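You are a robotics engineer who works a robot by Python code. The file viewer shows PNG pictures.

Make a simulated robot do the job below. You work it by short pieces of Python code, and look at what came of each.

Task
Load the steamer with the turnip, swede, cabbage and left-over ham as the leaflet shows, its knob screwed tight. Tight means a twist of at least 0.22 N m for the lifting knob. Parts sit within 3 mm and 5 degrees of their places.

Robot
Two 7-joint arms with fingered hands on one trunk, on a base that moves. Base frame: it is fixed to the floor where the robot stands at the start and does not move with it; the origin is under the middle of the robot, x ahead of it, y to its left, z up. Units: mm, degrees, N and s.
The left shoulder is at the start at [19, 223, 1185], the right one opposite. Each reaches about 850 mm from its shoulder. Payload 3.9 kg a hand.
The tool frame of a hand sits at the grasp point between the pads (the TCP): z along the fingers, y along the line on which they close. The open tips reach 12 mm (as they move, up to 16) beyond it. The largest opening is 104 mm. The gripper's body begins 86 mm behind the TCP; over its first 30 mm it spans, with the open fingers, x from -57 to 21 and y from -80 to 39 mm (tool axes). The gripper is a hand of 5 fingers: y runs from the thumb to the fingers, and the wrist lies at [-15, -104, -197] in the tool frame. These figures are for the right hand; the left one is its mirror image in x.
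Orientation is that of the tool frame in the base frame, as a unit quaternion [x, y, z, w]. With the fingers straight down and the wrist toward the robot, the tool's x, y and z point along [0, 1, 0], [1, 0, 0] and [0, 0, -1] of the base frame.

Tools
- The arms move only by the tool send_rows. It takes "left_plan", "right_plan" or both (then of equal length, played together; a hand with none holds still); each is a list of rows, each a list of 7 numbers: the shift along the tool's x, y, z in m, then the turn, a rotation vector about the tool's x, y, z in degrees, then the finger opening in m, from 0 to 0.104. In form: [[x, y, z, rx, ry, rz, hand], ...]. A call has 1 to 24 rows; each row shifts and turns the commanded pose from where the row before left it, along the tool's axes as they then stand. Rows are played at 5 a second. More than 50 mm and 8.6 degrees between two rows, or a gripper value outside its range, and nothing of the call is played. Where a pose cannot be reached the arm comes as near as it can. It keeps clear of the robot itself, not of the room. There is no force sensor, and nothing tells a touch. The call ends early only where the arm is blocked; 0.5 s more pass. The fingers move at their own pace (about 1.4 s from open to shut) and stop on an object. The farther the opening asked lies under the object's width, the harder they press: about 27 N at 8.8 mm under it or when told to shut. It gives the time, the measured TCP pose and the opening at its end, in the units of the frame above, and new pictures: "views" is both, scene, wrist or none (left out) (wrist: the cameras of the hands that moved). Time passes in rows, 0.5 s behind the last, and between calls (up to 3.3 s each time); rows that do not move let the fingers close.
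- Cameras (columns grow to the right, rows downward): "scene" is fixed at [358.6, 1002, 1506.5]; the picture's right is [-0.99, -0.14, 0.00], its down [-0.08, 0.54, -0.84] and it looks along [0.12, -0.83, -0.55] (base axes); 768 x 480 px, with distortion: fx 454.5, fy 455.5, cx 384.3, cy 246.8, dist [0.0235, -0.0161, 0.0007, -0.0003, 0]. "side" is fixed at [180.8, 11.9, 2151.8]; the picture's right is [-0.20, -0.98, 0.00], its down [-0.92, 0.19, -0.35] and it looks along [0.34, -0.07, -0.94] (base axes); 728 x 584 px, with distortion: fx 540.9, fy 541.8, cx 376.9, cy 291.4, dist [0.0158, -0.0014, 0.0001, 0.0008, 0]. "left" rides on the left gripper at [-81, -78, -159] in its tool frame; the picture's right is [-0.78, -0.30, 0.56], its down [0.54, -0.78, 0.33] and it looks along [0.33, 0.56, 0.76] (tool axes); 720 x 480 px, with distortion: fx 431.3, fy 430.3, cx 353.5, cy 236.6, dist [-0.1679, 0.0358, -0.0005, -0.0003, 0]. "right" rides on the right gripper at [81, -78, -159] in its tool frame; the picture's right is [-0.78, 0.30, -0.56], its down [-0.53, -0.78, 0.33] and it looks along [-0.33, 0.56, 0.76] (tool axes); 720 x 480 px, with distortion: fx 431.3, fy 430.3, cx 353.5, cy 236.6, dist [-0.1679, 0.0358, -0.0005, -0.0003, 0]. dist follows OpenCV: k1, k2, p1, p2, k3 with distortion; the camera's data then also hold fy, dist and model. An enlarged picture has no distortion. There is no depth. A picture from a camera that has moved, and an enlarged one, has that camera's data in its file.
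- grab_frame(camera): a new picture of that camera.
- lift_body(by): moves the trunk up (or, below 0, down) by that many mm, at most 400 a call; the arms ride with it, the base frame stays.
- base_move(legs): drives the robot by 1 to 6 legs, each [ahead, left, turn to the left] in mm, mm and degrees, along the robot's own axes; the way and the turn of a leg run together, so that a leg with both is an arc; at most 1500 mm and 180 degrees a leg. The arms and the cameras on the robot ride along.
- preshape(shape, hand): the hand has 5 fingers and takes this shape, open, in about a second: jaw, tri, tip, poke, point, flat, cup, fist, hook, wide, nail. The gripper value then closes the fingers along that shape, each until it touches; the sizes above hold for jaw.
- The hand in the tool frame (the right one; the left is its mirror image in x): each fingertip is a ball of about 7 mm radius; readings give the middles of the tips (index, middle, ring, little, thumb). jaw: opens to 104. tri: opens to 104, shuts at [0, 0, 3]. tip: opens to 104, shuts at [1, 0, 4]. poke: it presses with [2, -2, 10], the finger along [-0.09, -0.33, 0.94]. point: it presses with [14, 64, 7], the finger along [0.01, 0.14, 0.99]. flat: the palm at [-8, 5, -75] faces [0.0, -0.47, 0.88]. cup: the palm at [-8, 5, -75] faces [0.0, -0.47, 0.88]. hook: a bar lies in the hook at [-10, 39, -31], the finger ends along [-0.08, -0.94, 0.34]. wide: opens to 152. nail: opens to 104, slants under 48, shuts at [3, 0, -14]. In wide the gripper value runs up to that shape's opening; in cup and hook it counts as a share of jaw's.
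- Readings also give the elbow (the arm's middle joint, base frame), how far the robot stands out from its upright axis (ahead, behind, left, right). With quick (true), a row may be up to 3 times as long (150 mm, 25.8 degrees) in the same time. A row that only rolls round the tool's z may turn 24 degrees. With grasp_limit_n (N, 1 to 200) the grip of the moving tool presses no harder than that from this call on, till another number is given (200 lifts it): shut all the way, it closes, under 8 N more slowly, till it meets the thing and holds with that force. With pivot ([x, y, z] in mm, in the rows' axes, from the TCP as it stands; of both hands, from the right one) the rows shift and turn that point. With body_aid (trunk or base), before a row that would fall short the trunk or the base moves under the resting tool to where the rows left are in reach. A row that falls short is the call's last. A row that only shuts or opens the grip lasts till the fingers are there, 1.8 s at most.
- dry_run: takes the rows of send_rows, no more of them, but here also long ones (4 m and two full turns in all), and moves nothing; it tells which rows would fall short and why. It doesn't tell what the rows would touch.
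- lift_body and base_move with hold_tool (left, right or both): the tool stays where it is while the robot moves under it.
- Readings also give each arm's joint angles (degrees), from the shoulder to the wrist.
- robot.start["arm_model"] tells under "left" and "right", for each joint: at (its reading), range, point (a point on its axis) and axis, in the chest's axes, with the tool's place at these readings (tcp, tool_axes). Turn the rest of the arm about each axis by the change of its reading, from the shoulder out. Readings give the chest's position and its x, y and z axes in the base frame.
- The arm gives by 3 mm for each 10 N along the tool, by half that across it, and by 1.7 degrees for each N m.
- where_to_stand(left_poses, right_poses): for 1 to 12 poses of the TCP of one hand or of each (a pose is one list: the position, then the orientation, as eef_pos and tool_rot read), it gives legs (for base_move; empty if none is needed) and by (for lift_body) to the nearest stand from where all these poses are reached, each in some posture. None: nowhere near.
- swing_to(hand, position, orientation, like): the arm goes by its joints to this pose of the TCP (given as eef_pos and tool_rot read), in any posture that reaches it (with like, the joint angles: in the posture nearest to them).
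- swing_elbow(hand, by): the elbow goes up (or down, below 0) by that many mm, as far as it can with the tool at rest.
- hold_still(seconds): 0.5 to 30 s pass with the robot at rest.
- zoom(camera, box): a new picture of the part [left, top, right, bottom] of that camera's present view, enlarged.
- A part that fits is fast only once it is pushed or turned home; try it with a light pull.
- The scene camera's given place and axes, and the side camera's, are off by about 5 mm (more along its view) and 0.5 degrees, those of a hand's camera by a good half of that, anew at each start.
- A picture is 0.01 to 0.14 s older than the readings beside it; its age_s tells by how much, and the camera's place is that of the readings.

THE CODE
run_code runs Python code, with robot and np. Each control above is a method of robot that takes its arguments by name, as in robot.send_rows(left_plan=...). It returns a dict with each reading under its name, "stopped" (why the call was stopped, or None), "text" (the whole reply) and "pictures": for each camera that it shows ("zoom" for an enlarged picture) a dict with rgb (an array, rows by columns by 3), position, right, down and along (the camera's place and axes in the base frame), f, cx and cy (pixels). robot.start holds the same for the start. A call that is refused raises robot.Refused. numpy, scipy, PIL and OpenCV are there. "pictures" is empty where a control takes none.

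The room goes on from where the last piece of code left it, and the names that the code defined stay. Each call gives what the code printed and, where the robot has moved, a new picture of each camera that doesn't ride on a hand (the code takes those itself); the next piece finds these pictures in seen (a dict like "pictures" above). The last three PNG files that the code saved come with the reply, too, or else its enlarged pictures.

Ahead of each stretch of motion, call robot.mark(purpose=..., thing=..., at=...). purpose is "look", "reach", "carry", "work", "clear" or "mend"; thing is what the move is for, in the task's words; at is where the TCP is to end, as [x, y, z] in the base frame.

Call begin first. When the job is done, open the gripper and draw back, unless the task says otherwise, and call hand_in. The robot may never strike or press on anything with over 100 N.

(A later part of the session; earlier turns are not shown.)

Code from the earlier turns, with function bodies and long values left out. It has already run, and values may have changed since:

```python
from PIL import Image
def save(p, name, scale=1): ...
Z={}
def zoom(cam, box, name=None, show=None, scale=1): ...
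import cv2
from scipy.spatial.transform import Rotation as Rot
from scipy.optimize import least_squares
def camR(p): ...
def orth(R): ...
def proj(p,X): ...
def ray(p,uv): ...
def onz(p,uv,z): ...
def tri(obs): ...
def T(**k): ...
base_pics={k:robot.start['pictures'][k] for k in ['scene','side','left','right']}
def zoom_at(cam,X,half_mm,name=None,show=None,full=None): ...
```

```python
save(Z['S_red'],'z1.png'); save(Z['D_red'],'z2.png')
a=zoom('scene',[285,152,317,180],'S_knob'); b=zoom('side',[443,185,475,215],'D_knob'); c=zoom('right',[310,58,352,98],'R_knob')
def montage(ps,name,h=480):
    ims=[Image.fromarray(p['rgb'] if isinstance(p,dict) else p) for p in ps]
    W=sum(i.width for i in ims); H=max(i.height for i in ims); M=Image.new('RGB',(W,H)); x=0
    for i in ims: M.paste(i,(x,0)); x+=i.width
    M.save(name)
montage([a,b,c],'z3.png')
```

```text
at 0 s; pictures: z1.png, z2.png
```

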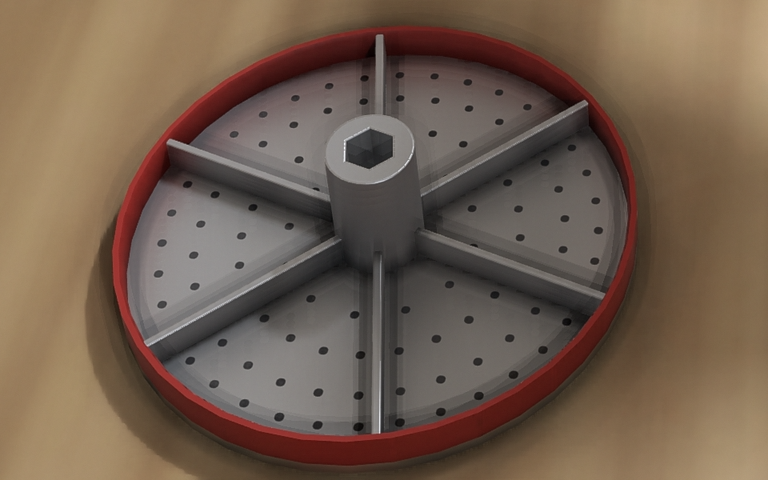

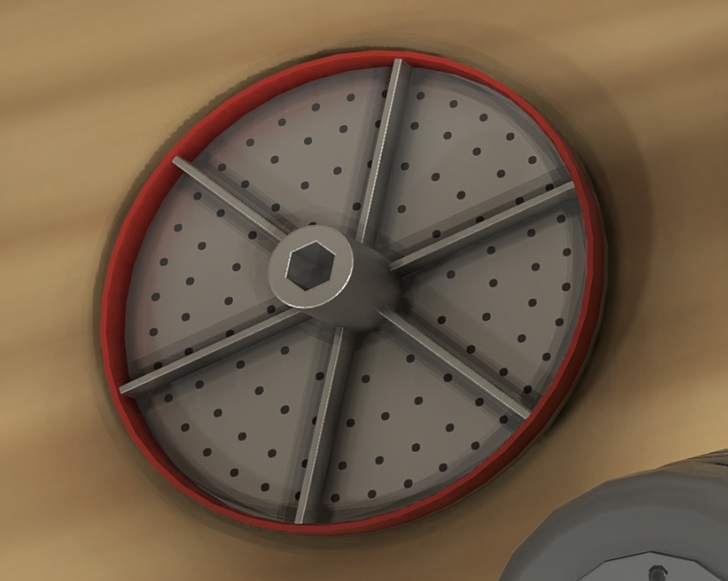

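```python
from scipy import ndimage as ndi
def dots(p,size=15,thr=0.22,amin=8,amax=200):
    g=cv2.cvtColor(p['rgb'],cv2.COLOR_RGB2GRAY).astype(np.float32)
    g=cv2.GaussianBlur(g,(0,0),0.7)
    bg=cv2.morphologyEx(g,cv2.MORPH_CLOSE,cv2.getStructuringElement(cv2.MORPH_ELLIPSE,(size,size)))
    d=(bg-g)/(bg+5)
    lab,n=ndi.label(d>thr); out=[]
    for i,s in enumerate(ndi.find_objects(lab)):
        m=lab[s]==i+1; a=m.sum()
        if a<amin or a>amax: continue
        h,w=m.shape
        if max(h,w)>size+2 or a<0.5*h*w or max(h,w)>2.8*min(h,w): continue
        wt=(d[s]-thr*0.7)*m; yy,xx=np.mgrid[s]
        out.append([(wt*xx).sum()/wt.sum(),(wt*yy).sum()/wt.sum()])
    return np.array(out).reshape(-1,2)
import matplotlib; matplotlib.use('Agg'); import matplotlib.pyplot as plt
fig,ax=plt.subplots(1,2,figsize=(12,6))
for a,n,zf in zip(ax,['L_green','D_red'],[886,886]):
    D=dots(Z[n]); X=onz(Z[n],D,zf); a.plot(X[:,0],X[:,1],'.'); a.set_aspect('equal'); a.grid()
plt.savefig('z1.png',dpi=80); plt.close()
Image.open('z3.png').resize((1200,int(1200*581/2216))).save('z2.png')
```

```text
Traceback (most recent call last):
  File "code15", line 17, in <module>
    import matplotlib; matplotlib.use('Agg'); import matplotlib.pyplot as plt
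    ^^^^^^^^^^^^^^^^^
ModuleNotFoundError: No module named 'matplotlib'
at 0 s; pictures: none, as the robot has not moved
```

```python
for n,c0 in [('L_green',(515,-9))]:
    D=dots(Z[n]); X=onz(Z[n],D,885)[:,:2]
    r=np.linalg.norm(X-c0,axis=1); X=X[r<82]
    a=np.degrees(np.arctan2(*(X-c0).T[::-1])); r=np.linalg.norm(X-c0,axis=1)
    for lo,hi in [(0,28),(28,42),(42,56),(56,69),(69,82)]:
        m=(r>lo)&(r<hi); print(lo,hi,np.round(np.sort(r[m]),1)); print(np.round(np.sort(a[m]),1))
montage([cv2.resize(Z[k]['rgb'],None,fx=.55,fy=.55) for k in ['S_knob','D_knob','R_knob']],'z1.png')
print([ (k,Z[k]['f']) for k in ['S_knob','D_knob','R_knob']])
```

```text
0 28 [13.9 20.  21.7 25.4 25.7]
[-173.1  -20.5  -12.    65.1   92.2]
28 42 [28.2 29.9 31.9 31.9 32.1 32.3 32.4 32.7 33.4 33.4]
[-171.2 -140.5 -109.6  -79.3  -48.7   11.    29.2   69.    98.4  158.2]
42 56 [44.9 47.4 47.4 47.5 47.5 47.5 47.7 47.8 47.9 48.  48.1 48.2 48.5 48.6 48.7 48.7 48.8 48.9 48.9 49.  49.1]
[-178.6 -163.3 -148.2 -132.8 -117.4 -102.3  -71.9  -56.8  -41.7  -12.     2.9   18.    20.2   32.5   47.3   62.    91.5  106.4  121.2  151.2  166.3]
56 69 [62.9 62.9 62.9 62.9 62.9 63.  63.1 63.2 63.2 63.3 63.4 63.5 63.5 63.7 63.8 64.  64.1 64.2 64.2 64.3 64.4 64.4 64.5 64.5 64.5 64.5]
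[-173.7 -161.6 -149.6 -137.4 -125.2 -113.  -100.9  -76.6  -64.6  -52.6  -40.5  -16.6   -4.7    7.3   19.2   30.9   42.8   54.6   66.5   90.2  102.1  114.
  125.9  150.   162.   174.1]
69 82 [74.4 74.4 74.4 74.4 74.5 74.5 74.5 74.6 74.7 74.7 74.8 74.8 75.  75.  75.1 75.1 75.3 75.4 75.5 75.6 75.6 75.7 75.8 75.8 75.8 75.9 75.9 75.9 76.1 76.1 76.1
 76.1]
[-170.7 -160.6 -150.5 -140.4 -130.2 -120.1 -110.   -99.9  -79.8  -69.7  -59.6  -49.7  -39.5  -19.7   -9.8    0.2   10.1   20.1   29.9   39.8   49.7   59.6
   69.5   89.3   99.2  109.1  119.1  129.1  149.1  159.1  169.1  179.2]
[('S_knob', 7117.8), ('D_knob', 8387.6), ('R_knob', 4804.2)]
at 0 s; pictures: z1.png
```

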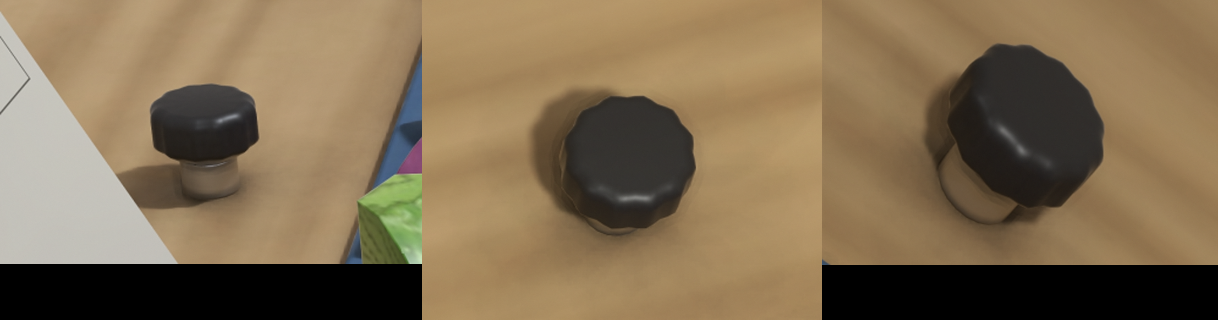

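```python
CAM={'S':'scene','D':'side','L':'left','R':'right'}
for n,p in Z.items(): p['cam']=CAM[n[0]]
CORR={c:np.zeros(6) for c in CAM.values()}
def corr(p,c=None):
    c=CORR[p['cam']] if c is None else c
    R=orth(camR(p)); q=dict(p)
    q['position']=np.array(p['position'])+c[:3]@R
    R2=Rot.from_rotvec(np.radians(c[3:])).as_matrix().T@R
    q['right'],q['down'],q['along']=R2
    return q
def zoom(cam, box, name=None, show=None, scale=1):
    p = robot.zoom(camera=cam, box=[int(b) for b in box])['pictures']['zoom']; p['cam']=cam
    if name: Z[name]=p
    if show: save(p, show, scale)
    return p
RINGN=[12,24,30,36]; RR=np.array([32,48,64,75.5])
DI=np.array([(i,(k+.5)*360/n) for i,n in enumerate(RINGN) for k in range(n)])
def tierdots(t,rr=None):
    rr=RR if rr is None else rr
    r=rr[DI[:,0].astype(int)]; a=np.radians(DI[:,1]+t[3])
    return np.c_[t[0]+r*np.cos(a),t[1]+r*np.sin(a),np.full(len(r),t[2])]
def match(p,D,t,tol=2.5):
    X=onz(p,D,t[2]); M=tierdots(t); d=np.linalg.norm(X[:,None]-M[None],axis=2); j=d.argmin(1); ok=d.min(1)<tol
    return D[ok],j[ok]
# initial tier poses per picture from rib ends
init={'L_green':([(466,357),(483,136),(318,24),(166,95),(136,268),(268,413)],'green'),
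 'S_green':([(626,220),(439,135),(197,170),(122,299)],'green'),
 'S_red':([(379,36),(586,102),(606,298),(377,432),(146,343),(168,141)],'red'),
 'D_red':([(399,60),(574,184),(527,417),(299,522),(121,390),(175,159)],'red'),
 'S_base':([(436,245),(532,315),(474,409),(319,421),(225,340),(292,256)],'base'),
 'D_base':([(161,285),(309,90),(541,103)],'base')}
DOT={}
for n,(uv,tn) in init.items():
    X=onz(Z[n],uv,897)[:,:2]
    c=least_squares(lambda c:np.linalg.norm(X-c,axis=1)-85.5,X.mean(0)+(np.array([-50,-20]) if n=='D_base' else 0)).x
    a=np.degrees(np.arctan2(*(X-c).T[::-1])); th=np.degrees(np.angle(np.exp(6j*np.radians(a)).sum()))/6
    t=np.array([c[0],c[1],885,th]); D=dots(Z[n],size=(11 if n=='S_base' else 15),amin=5)
    for it in range(3):
        d,j=match(Z[n],D,t,3.0 if it==0 else 1.5)
        s=least_squares(lambda t:(proj(Z[n],tierdots(t)[j])-d).ravel(),t,loss='soft_l1',f_scale=.5); t=s.x
    DOT[n]=(d,j,tn); print(n,c,np.linalg.norm(X-c,axis=1),th,t,len(j),np.std(s.fun))
```

```text
L_green [515.    -8.91] [85.15 85.14 85.47 85.15 85.14 85.47] 24.67054014914766 [515.82  -8.06 883.83  24.72] 86 0.5353145467385956
S_green [514.41  -9.55] [85.7  85.59 85.41 85.79] 24.812856920718204 [515.83 -16.75 882.26  24.41] 63 0.8007782794816948
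S_red [547.68 506.9 ] [85.09 85.43 86.   84.85 85.68 85.76] -14.91992376834421 [549.63 502.99 881.62 -14.96] 83 0.743027457580213
D_red [557.42 510.68] [84.86 85.18 85.36 84.94 85.1  85.44] -15.052201623708887 [561.29 515.95 873.87 -14.97] 84 0.6674632419526462
S_base [478.83 231.97] [86.09 86.97 86.63 85.88 87.12 86.47] 15.484368583117103 [478.   239.89 892.58  15.54] 70 0.5045143268839065
D_base [489.08 251.76] [85.6 85.4 85.6] 15.451261212700588 [490.28 253.44 880.04  15.43] 28 0.5176399528964145
at 0 s; pictures: none, as the robot has not moved
```

```python
LM={
 'tur_bn':dict(D_tray1=(411,312),R_tur=(345,218),S_tur=(563,359),L_tray1=(657,346)),
 'tur_tn':dict(D_tray1=(478,226),R_tur=(500,184),S_tur=(447,94)),
 'tur_tf':dict(D_tray1=(464,187),R_tur=(517,143),S_tur=(333,93),L_tray1=(665,129)),
 'ham_tn':dict(D_tray1=(231,292),L_cab1=(416,395),S_ham=(453,209),R_ham=(325,249)),
 'ham_tf':dict(D_tray1=(223,263),L_cab1=(366,351),S_ham=(332,205),R_ham=(350,219)),
 'ham_bn':dict(D_tray1=(236,319),L_cab1=(422,434),S_ham=(457,351),R_ham=(316,284)),
 'ham_obn':dict(D_tray1=(322,341),L_cab1=(603,405),S_ham=(606,258),R_ham=(372,367)),
 'cab_t1':dict(D_tray1=(213,60),L_cab1=(222,106),S_cab1=(356,74)),
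 'cab_t2':dict(D_tray1=(254,63),L_cab1=(288,75),S_cab1=(419,28),R_ham=(525,139)),
 'cab_b1':dict(D_tray1=(157,160),L_cab1=(213,290),S_cab1=(497,398)),
 'cab_b2':dict(L_cab1=(412,213),R_ham=(472,254)),
 'tur2_bn':dict(D_tray1=(358,171),L_cab1=(535,149),R_ham=(529,307),S_cab1=(759,166)),
 'swe_bn':dict(D_tray1=(465,460),R_tur=(249,397),S_tray1=(662,234)),
 'swe_tn':dict(D_tray1=(539,377),R_tur=(421,365),S_tray1=(614,115)),
 'swe_tf':dict(D_tray1=(526,336),R_tur=(444,317),S_tray1=(560,113)),
 'ghub':dict(L_green=(249,192),S_green=(376,113)),
 'rhub':dict(S_red=(369,148),D_red=(310,265)),
 'leaf1':dict(D_leaf=(660,317),L_leaf=(444,246)),
 'leaf2':dict(D_leaf=(674,406),L_leaf=(527,354)),
 'leaf3':dict(D_leaf=(645,217),L_leaf=(343,116)),
 'stud':dict(S_green=(368,155),D_base=(282,190)),
}
names=list(LM); X0=np.array([tri([(Z[n],uv) for n,uv in LM[k].items()])[0] for k in names])
cams=['scene','side','left','right']
SIG={'scene':[5,5,8,.5,.5,.5],'side':[5,5,8,.5,.5,.5],'left':[2.5,2.5,4,.3,.3,.3],'right':[2.5,2.5,4,.3,.3,.3]}
tn=['green','red','base']
def unpack(v):
    C={c:v[6*i:6*i+6] for i,c in enumerate(cams)}; o=24
    Ts={n:v[o+4*i:o+4*i+4] for i,n in enumerate(tn)}; o+=12
    rr=v[o:o+4]; o+=4
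    return C,Ts,rr,v[o:].reshape(-1,3)
def resid(v):
    C,Ts,rr,X=unpack(v); r=[]
    P={n:corr(p,C[p['cam']]) for n,p in Z.items()}
    for c in cams: r.append(C[c]/SIG[c])
    for n,(d,j,t) in DOT.items(): r.append(((proj(P[n],tierdots(Ts[t],rr)[j])-d)/0.8).ravel())
    for i,k in enumerate(names):
        for n,uv in LM[k].items(): r.append((proj(P[n],X[i])[0]-uv+0.0)/1.2)
    r.append([(Ts['green'][2]-Ts['red'][2])/0.2])
    zb=[X[names.index(k),2] for k in ['tur_bn','ham_bn','ham_obn','cab_b1','cab_b2','tur2_bn','swe_bn']]
    r.append((np.array(zb)-np.mean(zb))/0.3)
    return np.concatenate(r)
v0=np.r_[np.zeros(24),[515,-9,884,24.7,550,505,884,-15,482,240,890,15.5],RR,X0.ravel()]
s=least_squares(resid,v0,loss='soft_l1',f_scale=1.5)
C,Ts,rr,X=unpack(s.x); print(C,Ts,rr,np.std(s.fun),sep='\n')
cov=np.linalg.inv(s.jac.T@s.jac); print(np.sqrt(np.diag(cov))[:40])
CORR.update(C)
for k,x in zip(names,X): print(k,x,{n:np.round(proj(corr(Z[n]),x)[0]-uv,1).tolist() for n,uv in LM[k].items()})
```

```text
{'scene': array([ 0.62, -0.4 ,  4.62, -0.08, -0.24,  0.04]), 'side': array([ 1.54, -5.31, -1.97, -0.37,  0.18, -0.26]), 'left': array([-0.54, -0.26,  4.41,  0.22,  0.02,  0.16]), 'right': array([-0.61,  1.33, -4.14, -0.02, -0.01, -0.26])}
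{'green': array([518.76,  -7.86, 885.7 ,  24.48]), 'red': array([550.7 , 505.86, 885.75, -14.84]), 'base': array([480.61, 245.12, 895.74,  15.63])}
[32.52 47.84 63.15 74.61]
0.484073923207972
[3.54 3.49 5.61 0.03 0.14 0.1  2.5  2.61 4.95 0.08 0.09 0.16 2.02 1.93 2.82 0.14 0.12 0.14 2.09 2.22 3.07 0.22 0.21 0.19 2.41 2.06 3.65 0.17 2.73 3.76 3.66
 0.17 2.37 2.65 3.62 0.17 0.18 0.26 0.34 0.4 ]
tur_bn [ 574.94 -285.3   895.51] {'D_tray1': [-0.2, 1.0], 'R_tur': [0.3, 1.1], 'S_tur': [-0.4, -0.3], 'L_tray1': [-0.5, 0.2]}
tur_tn [ 605.73 -326.66  935.26] {'D_tray1': [1.2, -0.5], 'R_tur': [-0.8, -0.3], 'S_tur': [0.0, 0.1]}
tur_tf [ 629.7  -323.94  935.2 ] {'D_tray1': [-0.4, 0.7], 'R_tur': [-0.1, -0.9], 'S_tur': [-0.3, 0.3], 'L_tray1': [1.0, -0.2]}
ham_tn [ 591.01 -184.53  927.15] {'D_tray1': [6.4, 8.8], 'L_cab1': [-1.5, 0.8], 'S_ham': [-0.2, -0.1], 'R_ham': [1.8, -0.2]}
ham_tf [ 615.13 -182.7   927.24] {'D_tray1': [1.7, -1.3], 'L_cab1': [-0.5, 0.2], 'S_ham': [0.4, 0.2], 'R_ham': [-0.2, -0.3]}
ham_bn [ 591.16 -184.82  895.46] {'D_tray1': [-2.6, 0.0], 'L_cab1': [0.9, -0.4], 'S_ham': [-0.4, -0.3], 'R_ham': [-0.9, 0.8]}
ham_obn [ 568.03 -230.86  895.46] {'D_tray1': [-0.8, 0.8], 'L_cab1': [-0.2, -0.7], 'S_ham': [0.0, -0.2], 'R_ham': [-0.0, 0.6]}
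cab_t1 [ 730.08 -199.95  947.15] {'D_tray1': [-0.7, -0.9], 'L_cab1': [0.7, 0.7], 'S_cab1': [-0.0, -0.2]}
cab_t2 [ 723.01 -223.22  947.26] {'D_tray1': [0.8, -0.1], 'L_cab1': [-0.1, -0.0], 'S_cab1': [0.3, 0.5], 'R_ham': [0.7, -1.8]}
cab_b1 [ 695.21 -162.2   895.56] {'D_tray1': [-0.7, 1.4], 'L_cab1': [1.1, -0.1], 'S_cab1': [-0.5, 0.0]}
cab_b2 [ 672.67 -234.04  895.5 ] {'L_cab1': [-0.2, -0.3], 'R_ham': [-0.3, 0.5]}
tur2_bn [ 666.25 -276.77  895.44] {'D_tray1': [0.0, 0.3], 'L_cab1': [-0.5, 0.1], 'R_ham': [0.3, 0.4], 'S_cab1': [0.0, -0.3]}
swe_bn [ 484.11 -293.3   895.47] {'D_tray1': [-0.2, 0.7], 'R_tur': [0.1, 0.2], 'S_tray1': [-0.6, -0.4]}
swe_tn [ 512.72 -336.52  935.06] {'D_tray1': [1.1, 0.1], 'R_tur': [-1.1, 0.3], 'S_tray1': [-1.4, -0.5]}
swe_tf [ 537.25 -335.21  934.65] {'D_tray1': [-0.2, 0.3], 'R_tur': [0.8, -0.7], 'S_tray1': [0.8, 0.6]}
ghub [518.79  -8.1  949.47] {'L_green': [0.2, 0.3], 'S_green': [-0.3, -0.1]}
rhub [550.87 505.76 929.61] {'S_red': [-0.6, -0.2], 'D_red': [0.1, 0.6]}
leaf1 [741.47 -62.02 967.71] {'D_leaf': [0.0, -0.0], 'L_leaf': [-0.0, 0.0]}
leaf2 [696.66 -62.65 895.26] {'D_leaf': [-0.3, 0.3], 'L_leaf': [0.1, -0.3]}
leaf3 [ 785.96  -61.43 1045.45] {'D_leaf': [0.0, -0.0], 'L_leaf': [-0.0, 0.0]}
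stud [ 480.6   243.93 1076.89] {'S_green': [0.1, 0.0], 'D_base': [-0.0, -0.2]}
at 0 s; pictures: none, as the robot has not moved
```

```python
LX=dict(zip(names,X))
def C_(n): return corr(Z[n])
def onplane(p,uv,P0,nrm):
    d=ray(p,uv); t=((P0-p['position'])@nrm)/(d@nrm); return p['position']+d*t[:,None]
def sideprof(n,uv,A,B):
    u=(B-A); u[2]=0; u/=np.linalg.norm(u); nrm=np.cross(u,[0,0,1]); P=onplane(C_(n),uv,A,nrm)
    return np.c_[(P-A)@u,P[:,2]-895.5]
print('cab',sideprof('S_cab1',[(356,74),(390,95),(410,120),(432,157),(457,209),(475,252),(488,305),(497,398),(375,305)],LX['cab_t1'],LX['cab_b1']))
print('tur',sideprof('R_tur',[(500,184),(462,181),(420,183),(380,190),(357,200),(345,218),(462,227)],LX['tur_tn'],LX['tur_bn']))
print('ham',sideprof('S_ham',[(453,209),(495,182),(540,168),(585,168),(597,172),(605,188),(606,258)],LX['ham_tn'],LX['ham_obn']))
A=onz(C_('L_cab1'),[(213,290),(250,287),(300,273),(350,251),(412,213)],895.5)[:,:2]
s=least_squares(lambda v:np.linalg.norm(A-v[:2],axis=1)-v[2],[750,-220,80]); print(s.x,s.fun)
mid=(LX['cab_t1']+LX['cab_t2'])[:2]/2; u=(LX['cab_b1']+LX['cab_b2'])[:2]/2-mid; print(np.linalg.norm(u)); u/=np.linalg.norm(u); print((A-mid)@u, (A-mid)@np.array([-u[1],u[0]]))
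a=zoom_at('scene',[480.6,245,1050],35,'S_post'); b=zoom_at('scene',[480.6,245,925],45,'S_bhub'); 
save(a,'z1.png'); save(b,'z2.png')
zoom_at('left',[518,-8,940],30,'L_ghub','z3.png')
```

```text
cab [[ 0.01 51.61]
 [14.78 52.51]
 [22.88 50.1 ]
 [31.36 45.28]
 [40.6  37.51]
 [47.04 30.64]
 [50.91 20.55]
 [51.63  0.17]
 [-0.8  -0.33]]
tur [[-0.41 39.61]
 [16.25 39.21]
 [32.38 34.63]
 [46.   26.34]
 [52.19 16.77]
 [52.    0.93]
 [ 0.06  0.12]]
ham [[ 0.08 31.59]
 [14.21 31.96]
 [29.46 29.08]
 [44.9  23.06]
 [49.05 20.53]
 [51.75 15.86]
 [51.7  -0.07]]
[ 768.6  -224.37   96.43] [-0.27  0.45  0.02 -0.34  0.14]
44.68158514772942
[44.56 49.99 52.39 51.07 44.77] [-38.07 -24.19  -5.2   13.84  37.67]
at 0 s; pictures: z1.png, z2.png, z3.png
```

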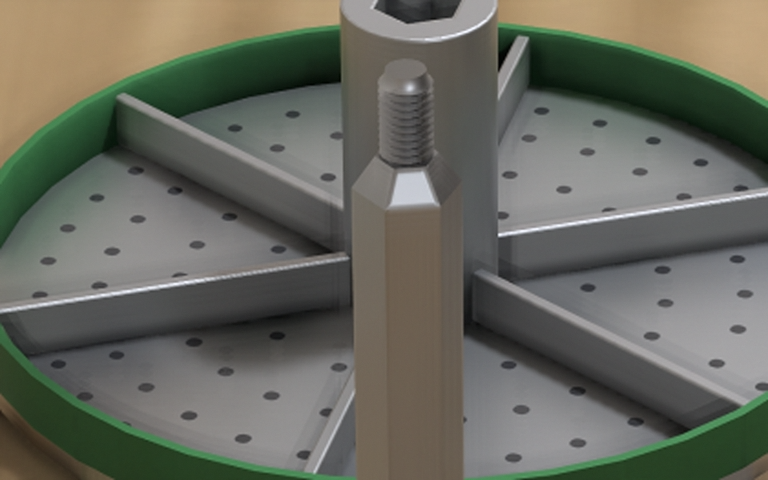

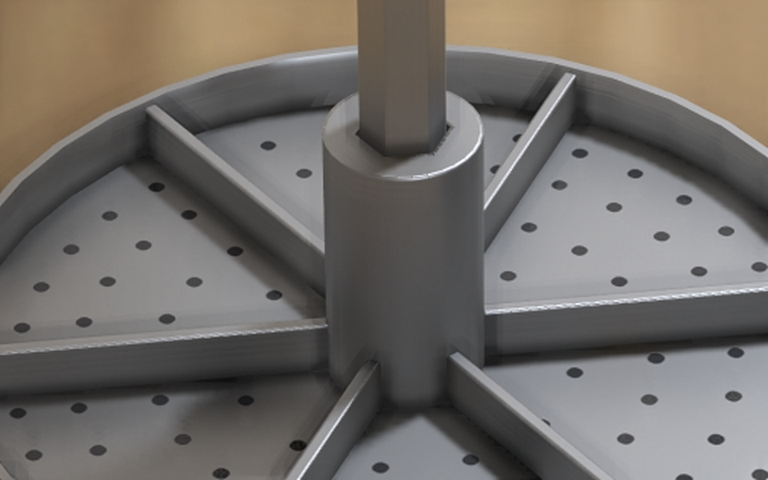

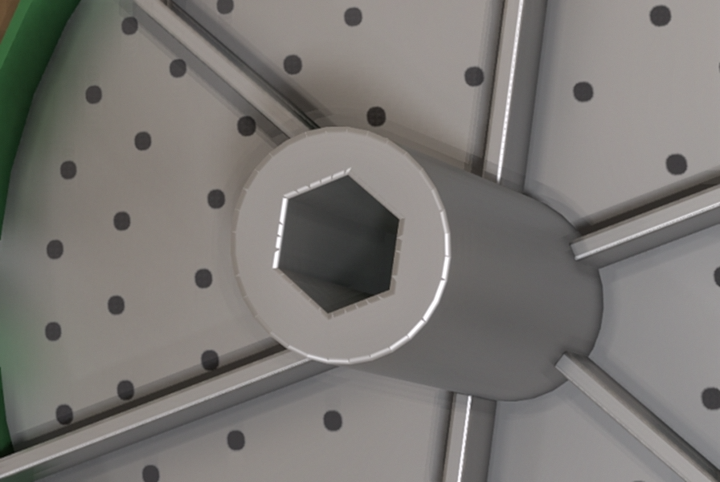

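```python
for n in Z:
    if 'cam' not in Z[n]: Z[n]['cam']=CAM[n[0]]
P=onz(C_('L_ghub'),[(349,175),(400,221),(390,290),(329,314),(278,266),(287,198)],949.5)[:,:2]; c=P.mean(0)
print('hex',c,np.linalg.norm(P-c,axis=1),np.degrees(np.arctan2(*(P-c).T[::-1])))
P=onz(C_('L_ghub'),[(234,245),(450,245),(340,126),(345,364)],949.5)[:,:2]; print('hub r',np.linalg.norm(P-c,axis=1))
P=onz(C_('L_ghub'),[(574,243),(583,259),(558,368),(568,354)],897.7); print('rib',np.linalg.norm(P[0]-P[1]),np.linalg.norm(P[2]-P[3]))
def onaxis(n,uv,c):
    p=C_(n); h=np.array(c[:2])-p['position'][:2]; h=np.r_[h/np.linalg.norm(h),0]
    P=onplane(p,uv,np.r_[c[:2],0],h); return np.c_[(P-np.r_[c[:2],0])@np.array([-h[1],h[0],0]),P[:,2]]
print('post',onaxis('S_post',[(405,70),(377,85),(434,85),(378,152),(434,152),(352,191),(463,191),(356,470),(464,470)],Ts['base']))
print('bhub',onaxis('S_bhub',[(322,135),(484,135),(357,135),(446,135)],Ts['base']))
# rim
p=C_('S_base')
for uv in [(436,245),(532,315),(474,409),(319,421),(225,340),(292,256)]:
    P=onz(p,[uv],907.7)[0]; print(np.round(np.linalg.norm(P[:2]-Ts['base'][:2]),1),end=' ')
K,res=tri([(C_('S_knob'),(204/.55,101/.55)),(C_('D_knob'),((630-422)/.55,151/.55)),(C_('R_knob'),((1032-822)/.55,108/.55))]); print('knob top',K,res)
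print(onaxis('S_knob',np.array([(150,108),(258,108),(152,138),(258,138),(181,183),(240,183)])/.55,K))
P=onz(C_('D_knob'),(np.array([(564,160),(696,157)])-[422,0])/.55,K[2]-4); print(np.linalg.norm(P[0]-P[1]))
```

```text
hex [518.62  -7.97] [8.86 8.84 8.9  8.92 8.84 9.12] [ -36.21  -96.85 -155.68  145.12   83.28   24.59]
hub r [14.55 14.85 15.06 14.92]
rib 2.4940055170327478 2.4432732709671936
post [[  -0.26 1077.82]
 [   3.79 1075.41]
 [  -4.39 1075.31]
 [   3.78 1064.32]
 [  -4.31 1064.22]
 [   7.64 1057.85]
 [  -8.47 1057.64]
 [   7.77 1009.59]
 [  -8.37 1009.36]]
bhub [[ 14.73 948.5 ]
 [-15.29 948.03]
 [  8.25 948.4 ]
 [ -8.25 948.14]]
82.4 85.1 86.4 85.2 85.0 82.9 knob top [ 831.46 -344.82  916.42] [1.2 0.5 1.7]
[[ 20.86 916.53]
 [-19.49 913.1 ]
 [ 21.45 904.35]
 [-18.32 900.91]
 [ 12.57 885.02]
 [ -9.72 883.03]]
40.43217772916728
at 0 s; pictures: none, as the robot has not moved
```

```python
import time
for k in base_pics: base_pics[k]['cam']=k
D=corr(base_pics['side']); S=corr(base_pics['scene'])
print('edge',onz(D,[(5,513),(370,400),(520,353),(700,295)],883.5))
print('edge S',onz(S,[(452,470),(432,260),(420,120)],883.5))
print('back',onz(D,[(5,265),(632,100)],883.5))
print('base front',tri([(D,(385,464)),(S,(458,410))]))
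print('leaflet',[tri([(C_('D_leaf'),a),(S,b)]) for a,b in [((19,176),(162,193)),((637,69),(255,120)),((157,511),(267,316)),((685,411),(320,214))]])
zoom('side',[395,222,500,305],'D_a','z1.png'); zoom('side',[495,188,620,275],'D_b','z2.png'); zoom('side',[490,240,632,325],'D_c','z3.png')
```

```text
edge [[ 293.95  800.27  883.5 ]
 [ 375.26  -17.94  883.5 ]
 [ 414.94 -392.62  883.5 ]
 [ 470.45 -872.33  883.5 ]]
edge S [[ 317.74  619.38  883.5 ]
 [ 374.5   103.69  883.5 ]
 [ 484.4  -940.03  883.5 ]]
back [[ 887.32  820.51  883.5 ]
 [1063.66 -914.5   883.5 ]]
base front (array([254.38, -42.5 , 159.84]), array([0.9, 0.9]))
leaflet [(array([ 841.27,  348.46, 1148.88]), array([0.5, 0.5])), (array([ 842.5 ,  -70.79, 1144.97]), array([2.5, 2.5])), (array([692.2 , 349.07, 885.62]), array([0.1, 0.1])), (array([694.67, -71.2 , 886.84]), array([0.3, 0.3]))]
at 0 s; pictures: z1.png, z2.png, z3.png
```

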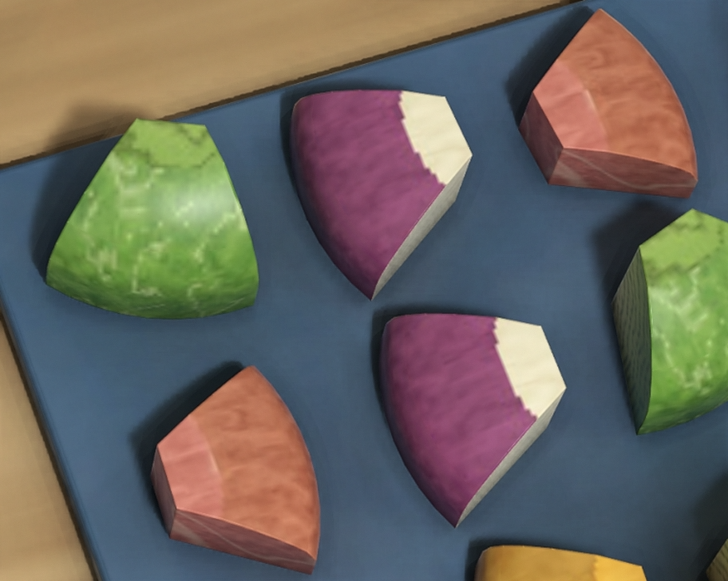

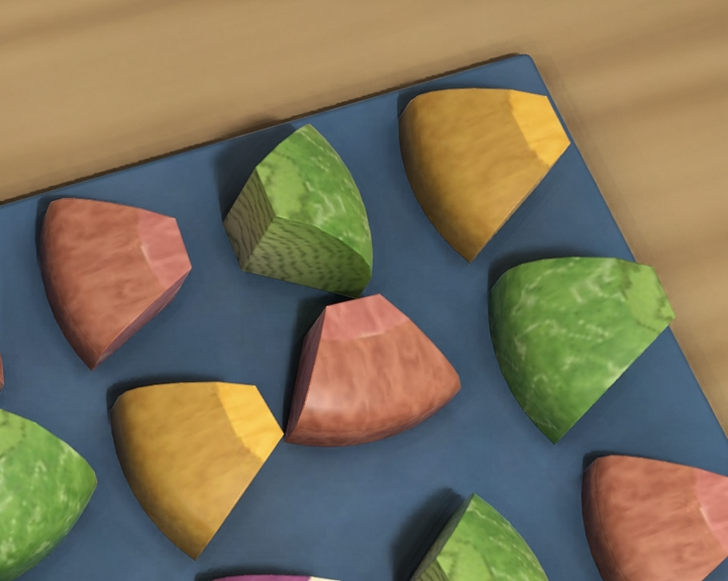

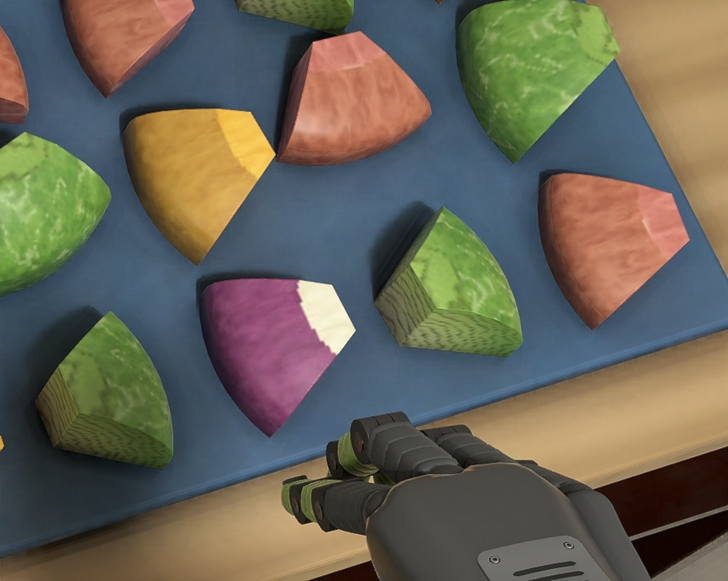

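```python
from scipy.spatial import ConvexHull
RI=29.3; RO=83.0; HW=12.1
PROF={'root':[(46,40),(63,35),(76.5,26.5),(81,21.5),(83,16),(83,0)],
      'cab':[(46,52),(62.5,45),(72,37.5),(78.3,30.6),(82,21),(83,16),(83,0)],
      'ham':[(46,32),(61,29),(76,23),(80.5,20.3),(83,16),(83,0)]}
def wedge(kind,n=7):
    # frame: origin on the steamer's axis, x along the bisector
    pr=PROF[kind]; H=pr[0][1]; V=[(RI,s*HW,z) for s in(-1,1) for z in (0,H)]
    for r,z in pr:
        b=RI*.866+HW*.5; s=-b+np.sqrt(b*b-(RI*RI+HW*HW-r*r)); a=np.arctan2(HW+.5*s,RI+.866*s)
        V+=[(r*np.cos(t),r*np.sin(t),z) for t in np.linspace(-a,a,n)]
    return np.array(V)
WV={k:wedge(k) for k in PROF}
XC=56.0   # pose of a piece: (x,y) of its middle (XC along the bisector), z of its bottom, heading of the bisector (inner face -> dome)
def Rz(a): return Rot.from_euler('z',a,degrees=True).as_matrix()
def wpts(kind,q): return (WV[kind]-[XC,0,0])@Rz(q[3]).T+np.array(q[:3])
def lab(p):
    if 'lab' not in p: p['lab']=cv2.GaussianBlur(cv2.cvtColor(p['rgb'],cv2.COLOR_RGB2LAB).astype(np.float32),(0,0),0.9)*np.array([.5,1,1],np.float32)
    return p['lab']
def sil_samples(p,P,step=5):
    uv=proj(p,P); h=ConvexHull(uv).vertices; out=[]
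    for a,b in zip(h,np.roll(h,-1)):
        d=uv[b]-uv[a]; L=np.linalg.norm(d)
        if L<1e-6: continue
        nr=np.array([d[1],-d[0]])/L; k=int(round(L/step))
        for t in (np.arange(k)+.5)/max(k,1): out.append((a,b,t,*nr))
    return np.array(out)
def edge_search(p,pts,nr,w,gmin=2.0):
    ts=np.arange(-w,w+.01,.5); G=pts[:,None,:]+ts[None,:,None]*nr[:,None,:]
    I=cv2.remap(lab(p),G[...,0].astype(np.float32),G[...,1].astype(np.float32),cv2.INTER_LINEAR,borderMode=cv2.BORDER_REPLICATE)
    g=np.linalg.norm(I[:,2:]-I[:,:-2],axis=2); tt=ts[1:-1]
    j=(g*np.exp(-.5*(tt/w)**2)).argmax(1); i=np.arange(len(j)); jj=np.clip(j,1,len(tt)-2)
    a,b,c=g[i,jj-1],g[i,jj],g[i,jj+1]; off=np.clip(.5*(a-c)/(a-2*b+c-1e-6),-1,1)*.5
    H,W=p['rgb'].shape[:2]
    ok=(g[i,j]>gmin)&(j==jj)&(pts[:,0]>w)&(pts[:,0]<W-w)&(pts[:,1]>w)&(pts[:,1]<H-w)
    return pts+(tt[jj]+off)[:,None]*nr,ok
def fit_sil(pics,fn,v0,ws=(8,5,3,3),prior=None,keep=None):
    v=np.array(v0,float)
    for w in ws:
        obs=[]
        for p in pics:
            P=fn(v); S=sil_samples(p,P); a=S[:,0].astype(int); b=S[:,1].astype(int); t=S[:,2:3]; nr=S[:,3:]
            pts=proj(p,P[a]*(1-t)+P[b]*t); e,ok=edge_search(p,pts,nr,w)
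            if keep is not None: ok&=keep(p,e,nr)
            obs.append((p,a[ok],b[ok],t[ok],nr[ok],e[ok]))
        def rs(v):
            P=fn(v); r=[((proj(p,P[a]*(1-t)+P[b]*t)-e)*nr).sum(1) for p,a,b,t,nr,e in obs if len(a)]
            if prior is not None: r.append(prior(v))
            return np.concatenate(r)
        s=least_squares(rs,v,loss='cauchy',f_scale=max(.8,w/4)); v=s.x
    return v,np.median(np.abs(s.fun)),len(s.fun),obs
def draw_sil(im,p,P,col=(255,255,255)):
    uv=proj(p,P); h=ConvexHull(uv).vertices
    cv2.polylines(im,[np.round(uv[h]*16).astype(np.int32)],True,col,1,cv2.LINE_AA,4)
# clicks: picture, inner top corners (two), outer bottom corner
CL={'A1':('ham','D_tray1',[(280,410),(289,440)],(376,492)),'A2':('root','D_tray1',[(526,336),(539,377)],(465,460)),
'A3':('cab','D_c',[(65,358),(76,402)],(166,469)),'A4':('root','D_c',[(331,285),(355,331)],(269,437)),'A5':('cab','D_c',[(412,255),(432,300)],(509,357)),'A6':('ham','D_c',[(672,193),(689,239)],(593,330)),
'B1':('ham','D_a',[(158,443),(176,507)],(310,574)),'B2':('root','D_a',[(541,326),(565,388)],(457,527)),'B3':('cab','D_a',[(640,246),(692,209)],(638,434)),
'B4':('root','D_b',[(255,386),(283,434)],(195,559)),'B5':('ham','D_b',[(327,306),(379,294)],(285,440)),'B6':('cab','D_b',[(654,266),(675,316)],(555,444)),
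'C1':('cab','D_a',[(136,119),(205,126)],(46,280)),'C2':('root','D_a',[(444,97),(471,154)],(372,300)),'C3':('ham','D_a',[(534,94),(563,149)],(691,197)),
'C4':('ham','D_b',[(176,218),(191,267)],(92,369)),'C5':('cab','D_b',[(258,166),(274,220)],(358,297)),'C6':('root','D_b',[(548,95),(570,143)],(472,262))}
ZT=895.5
PC={}
views={n:C_(n) for n in ['D_tray1','D_tray2','D_a','D_b','D_c','R_tray1','L_tray1']}
for k,(kind,n,top,bot) in CL.items():
    H=PROF[kind][0][1]; A=onz(views[n],top,ZT+H)[:,:2]; B=onz(views[n],[bot],ZT)[0,:2]; m=A.mean(0)
    best=None
    for sg in (-1,1):
        th=np.degrees(np.arctan2(*(B-m)[::-1]))+sg*np.degrees(np.arctan2(37.9,44.7))
        u=np.array([np.cos(np.radians(th)),np.sin(np.radians(th))]); e=abs(u@(A[0]-A[1]))
        if best is None or e<best[0]: best=(e,th,u)
    _,th,u=best; c=m+u*(XC-RI)
    v,med,nn,_=fit_sil([views[n]],lambda v:wpts(kind,[v[0],v[1],ZT,v[2]]),[c[0],c[1],th])
    PC[k]=dict(kind=kind,q=np.array([v[0],v[1],ZT,v[2]])); print(k,kind,np.r_[c,th],v,round(med,2),nn)
for i,n in enumerate(['D_tray1','D_tray2','R_tray1']):
    im=Z[n]['rgb'].copy()
    for k,d in PC.items(): draw_sil(im,views[n],wpts(d['kind'],d['q']))
    Image.fromarray(im).save(f'z{i+1}.png')
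```

```text
A1 ham [ 515.47 -220.43  -89.87] [ 513.46 -220.51  -89.37] 0.25 71
A2 root [ 523.24 -308.83   93.68] [ 523.38 -308.4    93.28] 0.27 77
A3 cab [ 535.43 -397.69  -86.81] [ 533.25 -395.83  -83.71] 0.43 89
A4 root [ 542.72 -483.22   99.23] [ 543.03 -483.37   99.48] 0.35 99
A5 cab [ 555.01 -571.52  -80.92] [ 552.76 -570.77  -77.38] 0.19 91
A6 ham [ 562.57 -658.54   90.85] [ 562.67 -658.24   90.53] 0.27 95
B1 ham [ 604.94 -210.37  -86.98] [ 604.85 -210.22  -86.48] 0.33 118
B2 root [ 614.26 -298.2    96.84] [ 614.73 -298.16   96.01] 0.37 122
B3 cab [ 628.74 -384.35  205.36] [ 628.87 -383.89  205.05] 0.3 74
B4 root [ 634.25 -472.97  102.27] [ 634.5  -473.    102.63] 0.37 109
B5 ham [ 658.77 -554.54  182.92] [ 659.02 -554.54  183.31] 0.26 103
B6 cab [ 654.12 -648.15   93.61] [ 654.11 -647.81   93.45] 0.3 115
C1 cab [ 700.84 -202.74  161.37] [ 700.97 -203.23  162.54] 0.38 136
C2 root [ 705.93 -287.7    99.86] [ 706.26 -287.8    99.04] 0.39 122
C3 ham [ 715.6  -374.63  -75.97] [ 716.1  -374.94  -77.54] 0.29 115
C4 ham [ 726.01 -462.9    90.1 ] [ 725.99 -462.6    90.1 ] 0.3 99
C5 cab [ 735.43 -549.54  -85.02] [ 735.87 -549.89  -86.51] 0.33 98
C6 root [ 745.33 -638.03   96.95] [ 745.78 -637.48   96.28] 0.24 107
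at 0 s; pictures: z1.png, z2.png, z3.png
```

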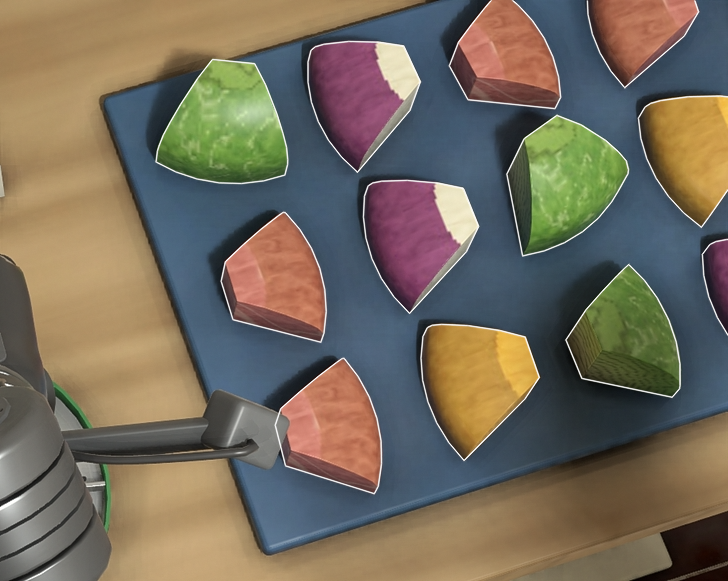

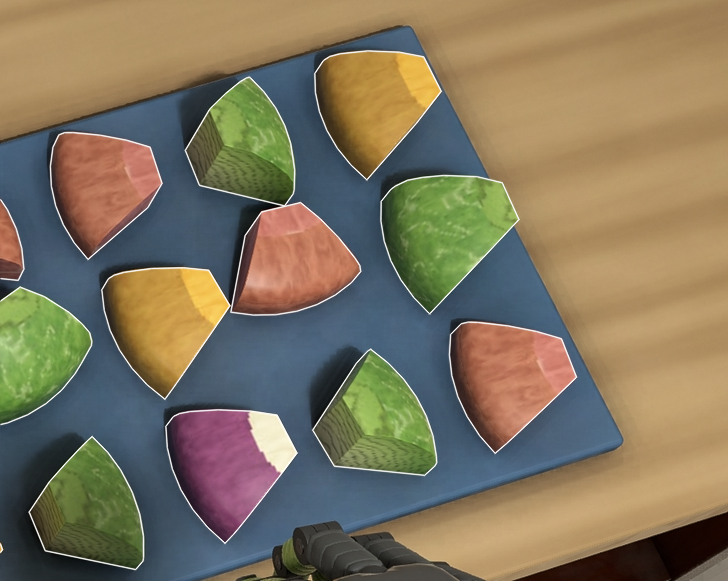

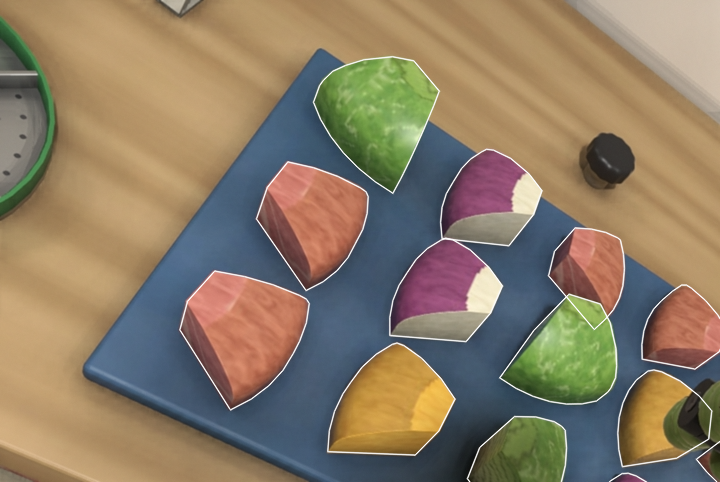

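```python
AM=robot.start['arm_model']
def H(R=np.eye(3),p=(0,0,0)):
    M=np.eye(4); M[:3,:3]=R; M[:3,3]=p; return M
def inv(M): return H(M[:3,:3].T,-M[:3,:3].T@M[:3,3])
def rotv(v): return Rot.from_rotvec(np.radians(v)).as_matrix()
def Rx(a): return rotv([a,0,0])
def Ry(a): return rotv([0,a,0])
ST=dict(robot.start)
def upd(r):
    for k,v in r.items():
        if k not in('pictures',): ST[k]=v
    return r
def pose(h,s=None):
    s=s or ST; return H(Rot.from_quat(s[h+'_tool_rot']).as_matrix(),s[h+'_eef_pos'])
def chest(s=None):
    s=s or ST; return H(orth(np.array(s['chest axes']).T),s['chest position'])
def p7(M): return [float(x) for x in np.r_[M[:3,3],Rot.from_matrix(M[:3,:3]).as_quat()]]
ARM={h:dict(at=np.array(m['at']),rng=np.array(m['range']),pt=np.array(m['point']),ax=np.array(m['axis'])/np.linalg.norm(m['axis'],axis=1)[:,None],M=H(orth(np.array(m['tool_axes']).T),m['tcp'])) for h,m in AM.items()}
def rod(a,t):
    K=np.array([[0,-a[2],a[1]],[a[2],0,-a[0]],[-a[1],a[0],0]]); return np.eye(3)+np.sin(t)*K+(1-np.cos(t))*K@K
def fk(h,q,full=False):
    A=ARM[h]; R=np.eye(3); p=np.zeros(3); pts=[];axs=[]
    for i in range(7):
        pts.append(R@A['pt'][i]+p); axs.append(R@A['ax'][i])
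        Ri=rod(A['ax'][i],np.radians(q[i]-A['at'][i])); p=p+R@(A['pt'][i]-Ri@A['pt'][i]); R=R@Ri
    M=H(R,p)@A['M']
    return (M,np.array(pts),np.array(axs)) if full else M
def ik(h,M,q0,it=60,null=0.15):
    A=ARM[h]; q=np.array(q0,float); lo,hi=A['rng'][:,0]+2,A['rng'][:,1]-2; mid=(lo+hi)/2; half=(hi-lo)/2
    for k in range(it):
        F,pts,axs=fk(h,q,True)
        e=np.r_[M[:3,3]-F[:3,3],200*Rot.from_matrix(M[:3,:3]@F[:3,:3].T).as_rotvec()]
        J=np.r_[np.cross(axs,F[:3,3]-pts).T,200*axs.T]
        Jp=J.T@np.linalg.inv(J@J.T+100*np.eye(6)); u=(q-mid)/half
        dq=Jp@e
        if k<it-8: dq+=(np.eye(7)-np.linalg.pinv(J)@J)@(-null*u**5)
        dq*=min(1,0.3/max(1e-9,np.abs(dq).max())); q=np.clip(q+np.degrees(dq),lo,hi)
    return q,np.linalg.norm(e)
def margin(h,q): r=ARM[h]['rng']; return np.minimum(q-r[:,0],r[:,1]-q).min()
for h in ARM: print(h,(chest()@fk(h,ARM[h]['at'])-pose(h)).round(3)[:3]); F,pts,axs=fk(h,ARM[h]['at'],True); print((inv(F)@np.c_[pts,np.ones(7)].T).T[4:,:3],axs[6]@F[:3,:3])
def gR(th,tau):
    # tool +y (fingers) points along heading th, tipped down by tau
    return Rz(th)@np.array([[0,1,0],[1,0,0],[0,0,-1.]])@Rx(tau)
print(gR(0,20))
for k in ['A2','C6']:
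    q=PC[k]['q']; M=H(gR(q[3],22),[q[0],q[1],922]); print(k,robot.where_to_stand(right_poses=[p7(M)])['text'])
B=Ts['base']; SEC=[(B[3]+30+60*i) for i in range(6)]
Ms=[H(gR(a,22),[B[0]+56*np.cos(np.radians(a)),B[1]+56*np.sin(np.radians(a)),925]) for a in SEC]
print(robot.where_to_stand(right_poses=[p7(M) for M in Ms])['text'])
print(onz(D,[(632,100),(727,255)],883.5),onz(S,[(285,117),(418,116)],883.5))
```

```text
left [[ 0.    0.    0.   -0.52]
 [ 0.   -0.    0.    1.52]
 [ 0.    0.   -0.    2.51]]
[[ 213.97 -133.4  -154.05]
 [  15.01 -104.47 -197.22]
 [  15.01  -71.37 -153.33]] [-0.  -0.6 -0.8]
right [[-0.    0.    0.   -0.8 ]
 [ 0.    0.   -0.    2.88]
 [-0.    0.   -0.    2.65]]
[[-129.67 -176.34  -42.38]
 [ -15.04 -104.45 -197.26]
 [ -15.02  -71.36 -153.36]] [0.  0.6 0.8]
[[ 0.    0.94 -0.34]
 [ 1.    0.    0.  ]
 [ 0.   -0.34 -0.94]]
A2 legs: [[75.0, 0.0, 0.0]]
by: 0.0
C6 legs: [[150.0, -300.0, 0.0], [0.0, 0.0, 30.0]]
by: -100.0
legs: [[0.0, 150.0, 0.0], [0.0, 0.0, 30.0]]
by: 0.0
[[1063.66 -914.5   883.5 ]
 [ 559.04 -981.95  883.5 ]] [[1073.69 -900.59  883.5 ]
 [ 497.44 -994.16  883.5 ]]
at 0 s; pictures: scene, side
```

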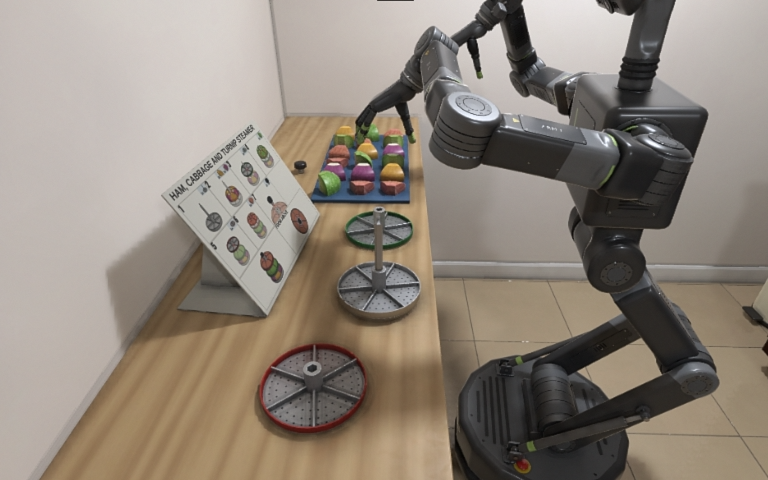

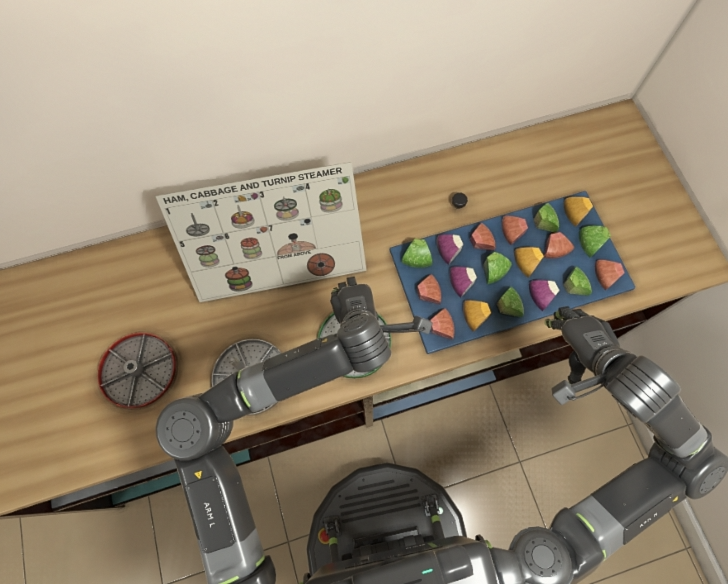

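```python
q=PC['A2']['q']
robot.mark(purpose='reach',thing='swede wedge',at=[float(q[0]),float(q[1]),922.])
r=upd(robot.preshape(shape='tri',hand='right')); print(r['text'])
p=robot.grab_frame(camera='right')['pictures']['right']; save(p,'z1.png')
zoom('side',[530,290,650,410],'D_rhand','z2.png')
```

```text
time: 0.9
left_eef_pos: [502.7, -31.4, 1125.7]
left_tool_rot: [0.706, 0.708, 0.0, -0.001]
left_opening: 103.4
left_shape: jaw
left_fingertips: [[-6.0, 58.0, 3.0], [10.8, 59.2, 3.9], [28.5, 60.1, 0.1], [43.0, 56.5, -19.8], [0.5, -59.5, 2.1]]
left_joint angles: [103.9, 12.3, -79.8, 91.6, 65.8, -94.8, 76.1]
left_elbow: [334.3, 276.1, 1258.6]
right_eef_pos: [345.2, -367.8, 1198.9]
right_tool_rot: [0.707, 0.707, 0.001, -0.001]
right_opening: 102.2
right_shape: tri
right_fingertips: [[8.2, 57.7, 2.5], [-10.4, 59.2, 4.0], [-25.4, -7.9, -50.3], [-36.5, -9.3, -56.2], [-0.1, -59.1, 2.5]]
right_joint angles: [69.8, 72.2, -14.2, 121.3, 85.8, -113.1, 37.4]
right_elbow: [121.7, -535.3, 1164.1]
trunk travel left (down, up): [-300.0, 91.0]
robot x, y, heading: [-1.7, -2.3, 0.4]
stands out: [579.0, 367.0, 334.0, 612.0]
chest position: [-19.5, -2.0, 1186.7]
chest axes: [[0.9995, 0.0001, -0.0326], [0.0, 1.0, 0.0018], [0.0326, -0.0018, 0.9995]]
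at 1 s; pictures: scene, side, z1.png, z2.png
```

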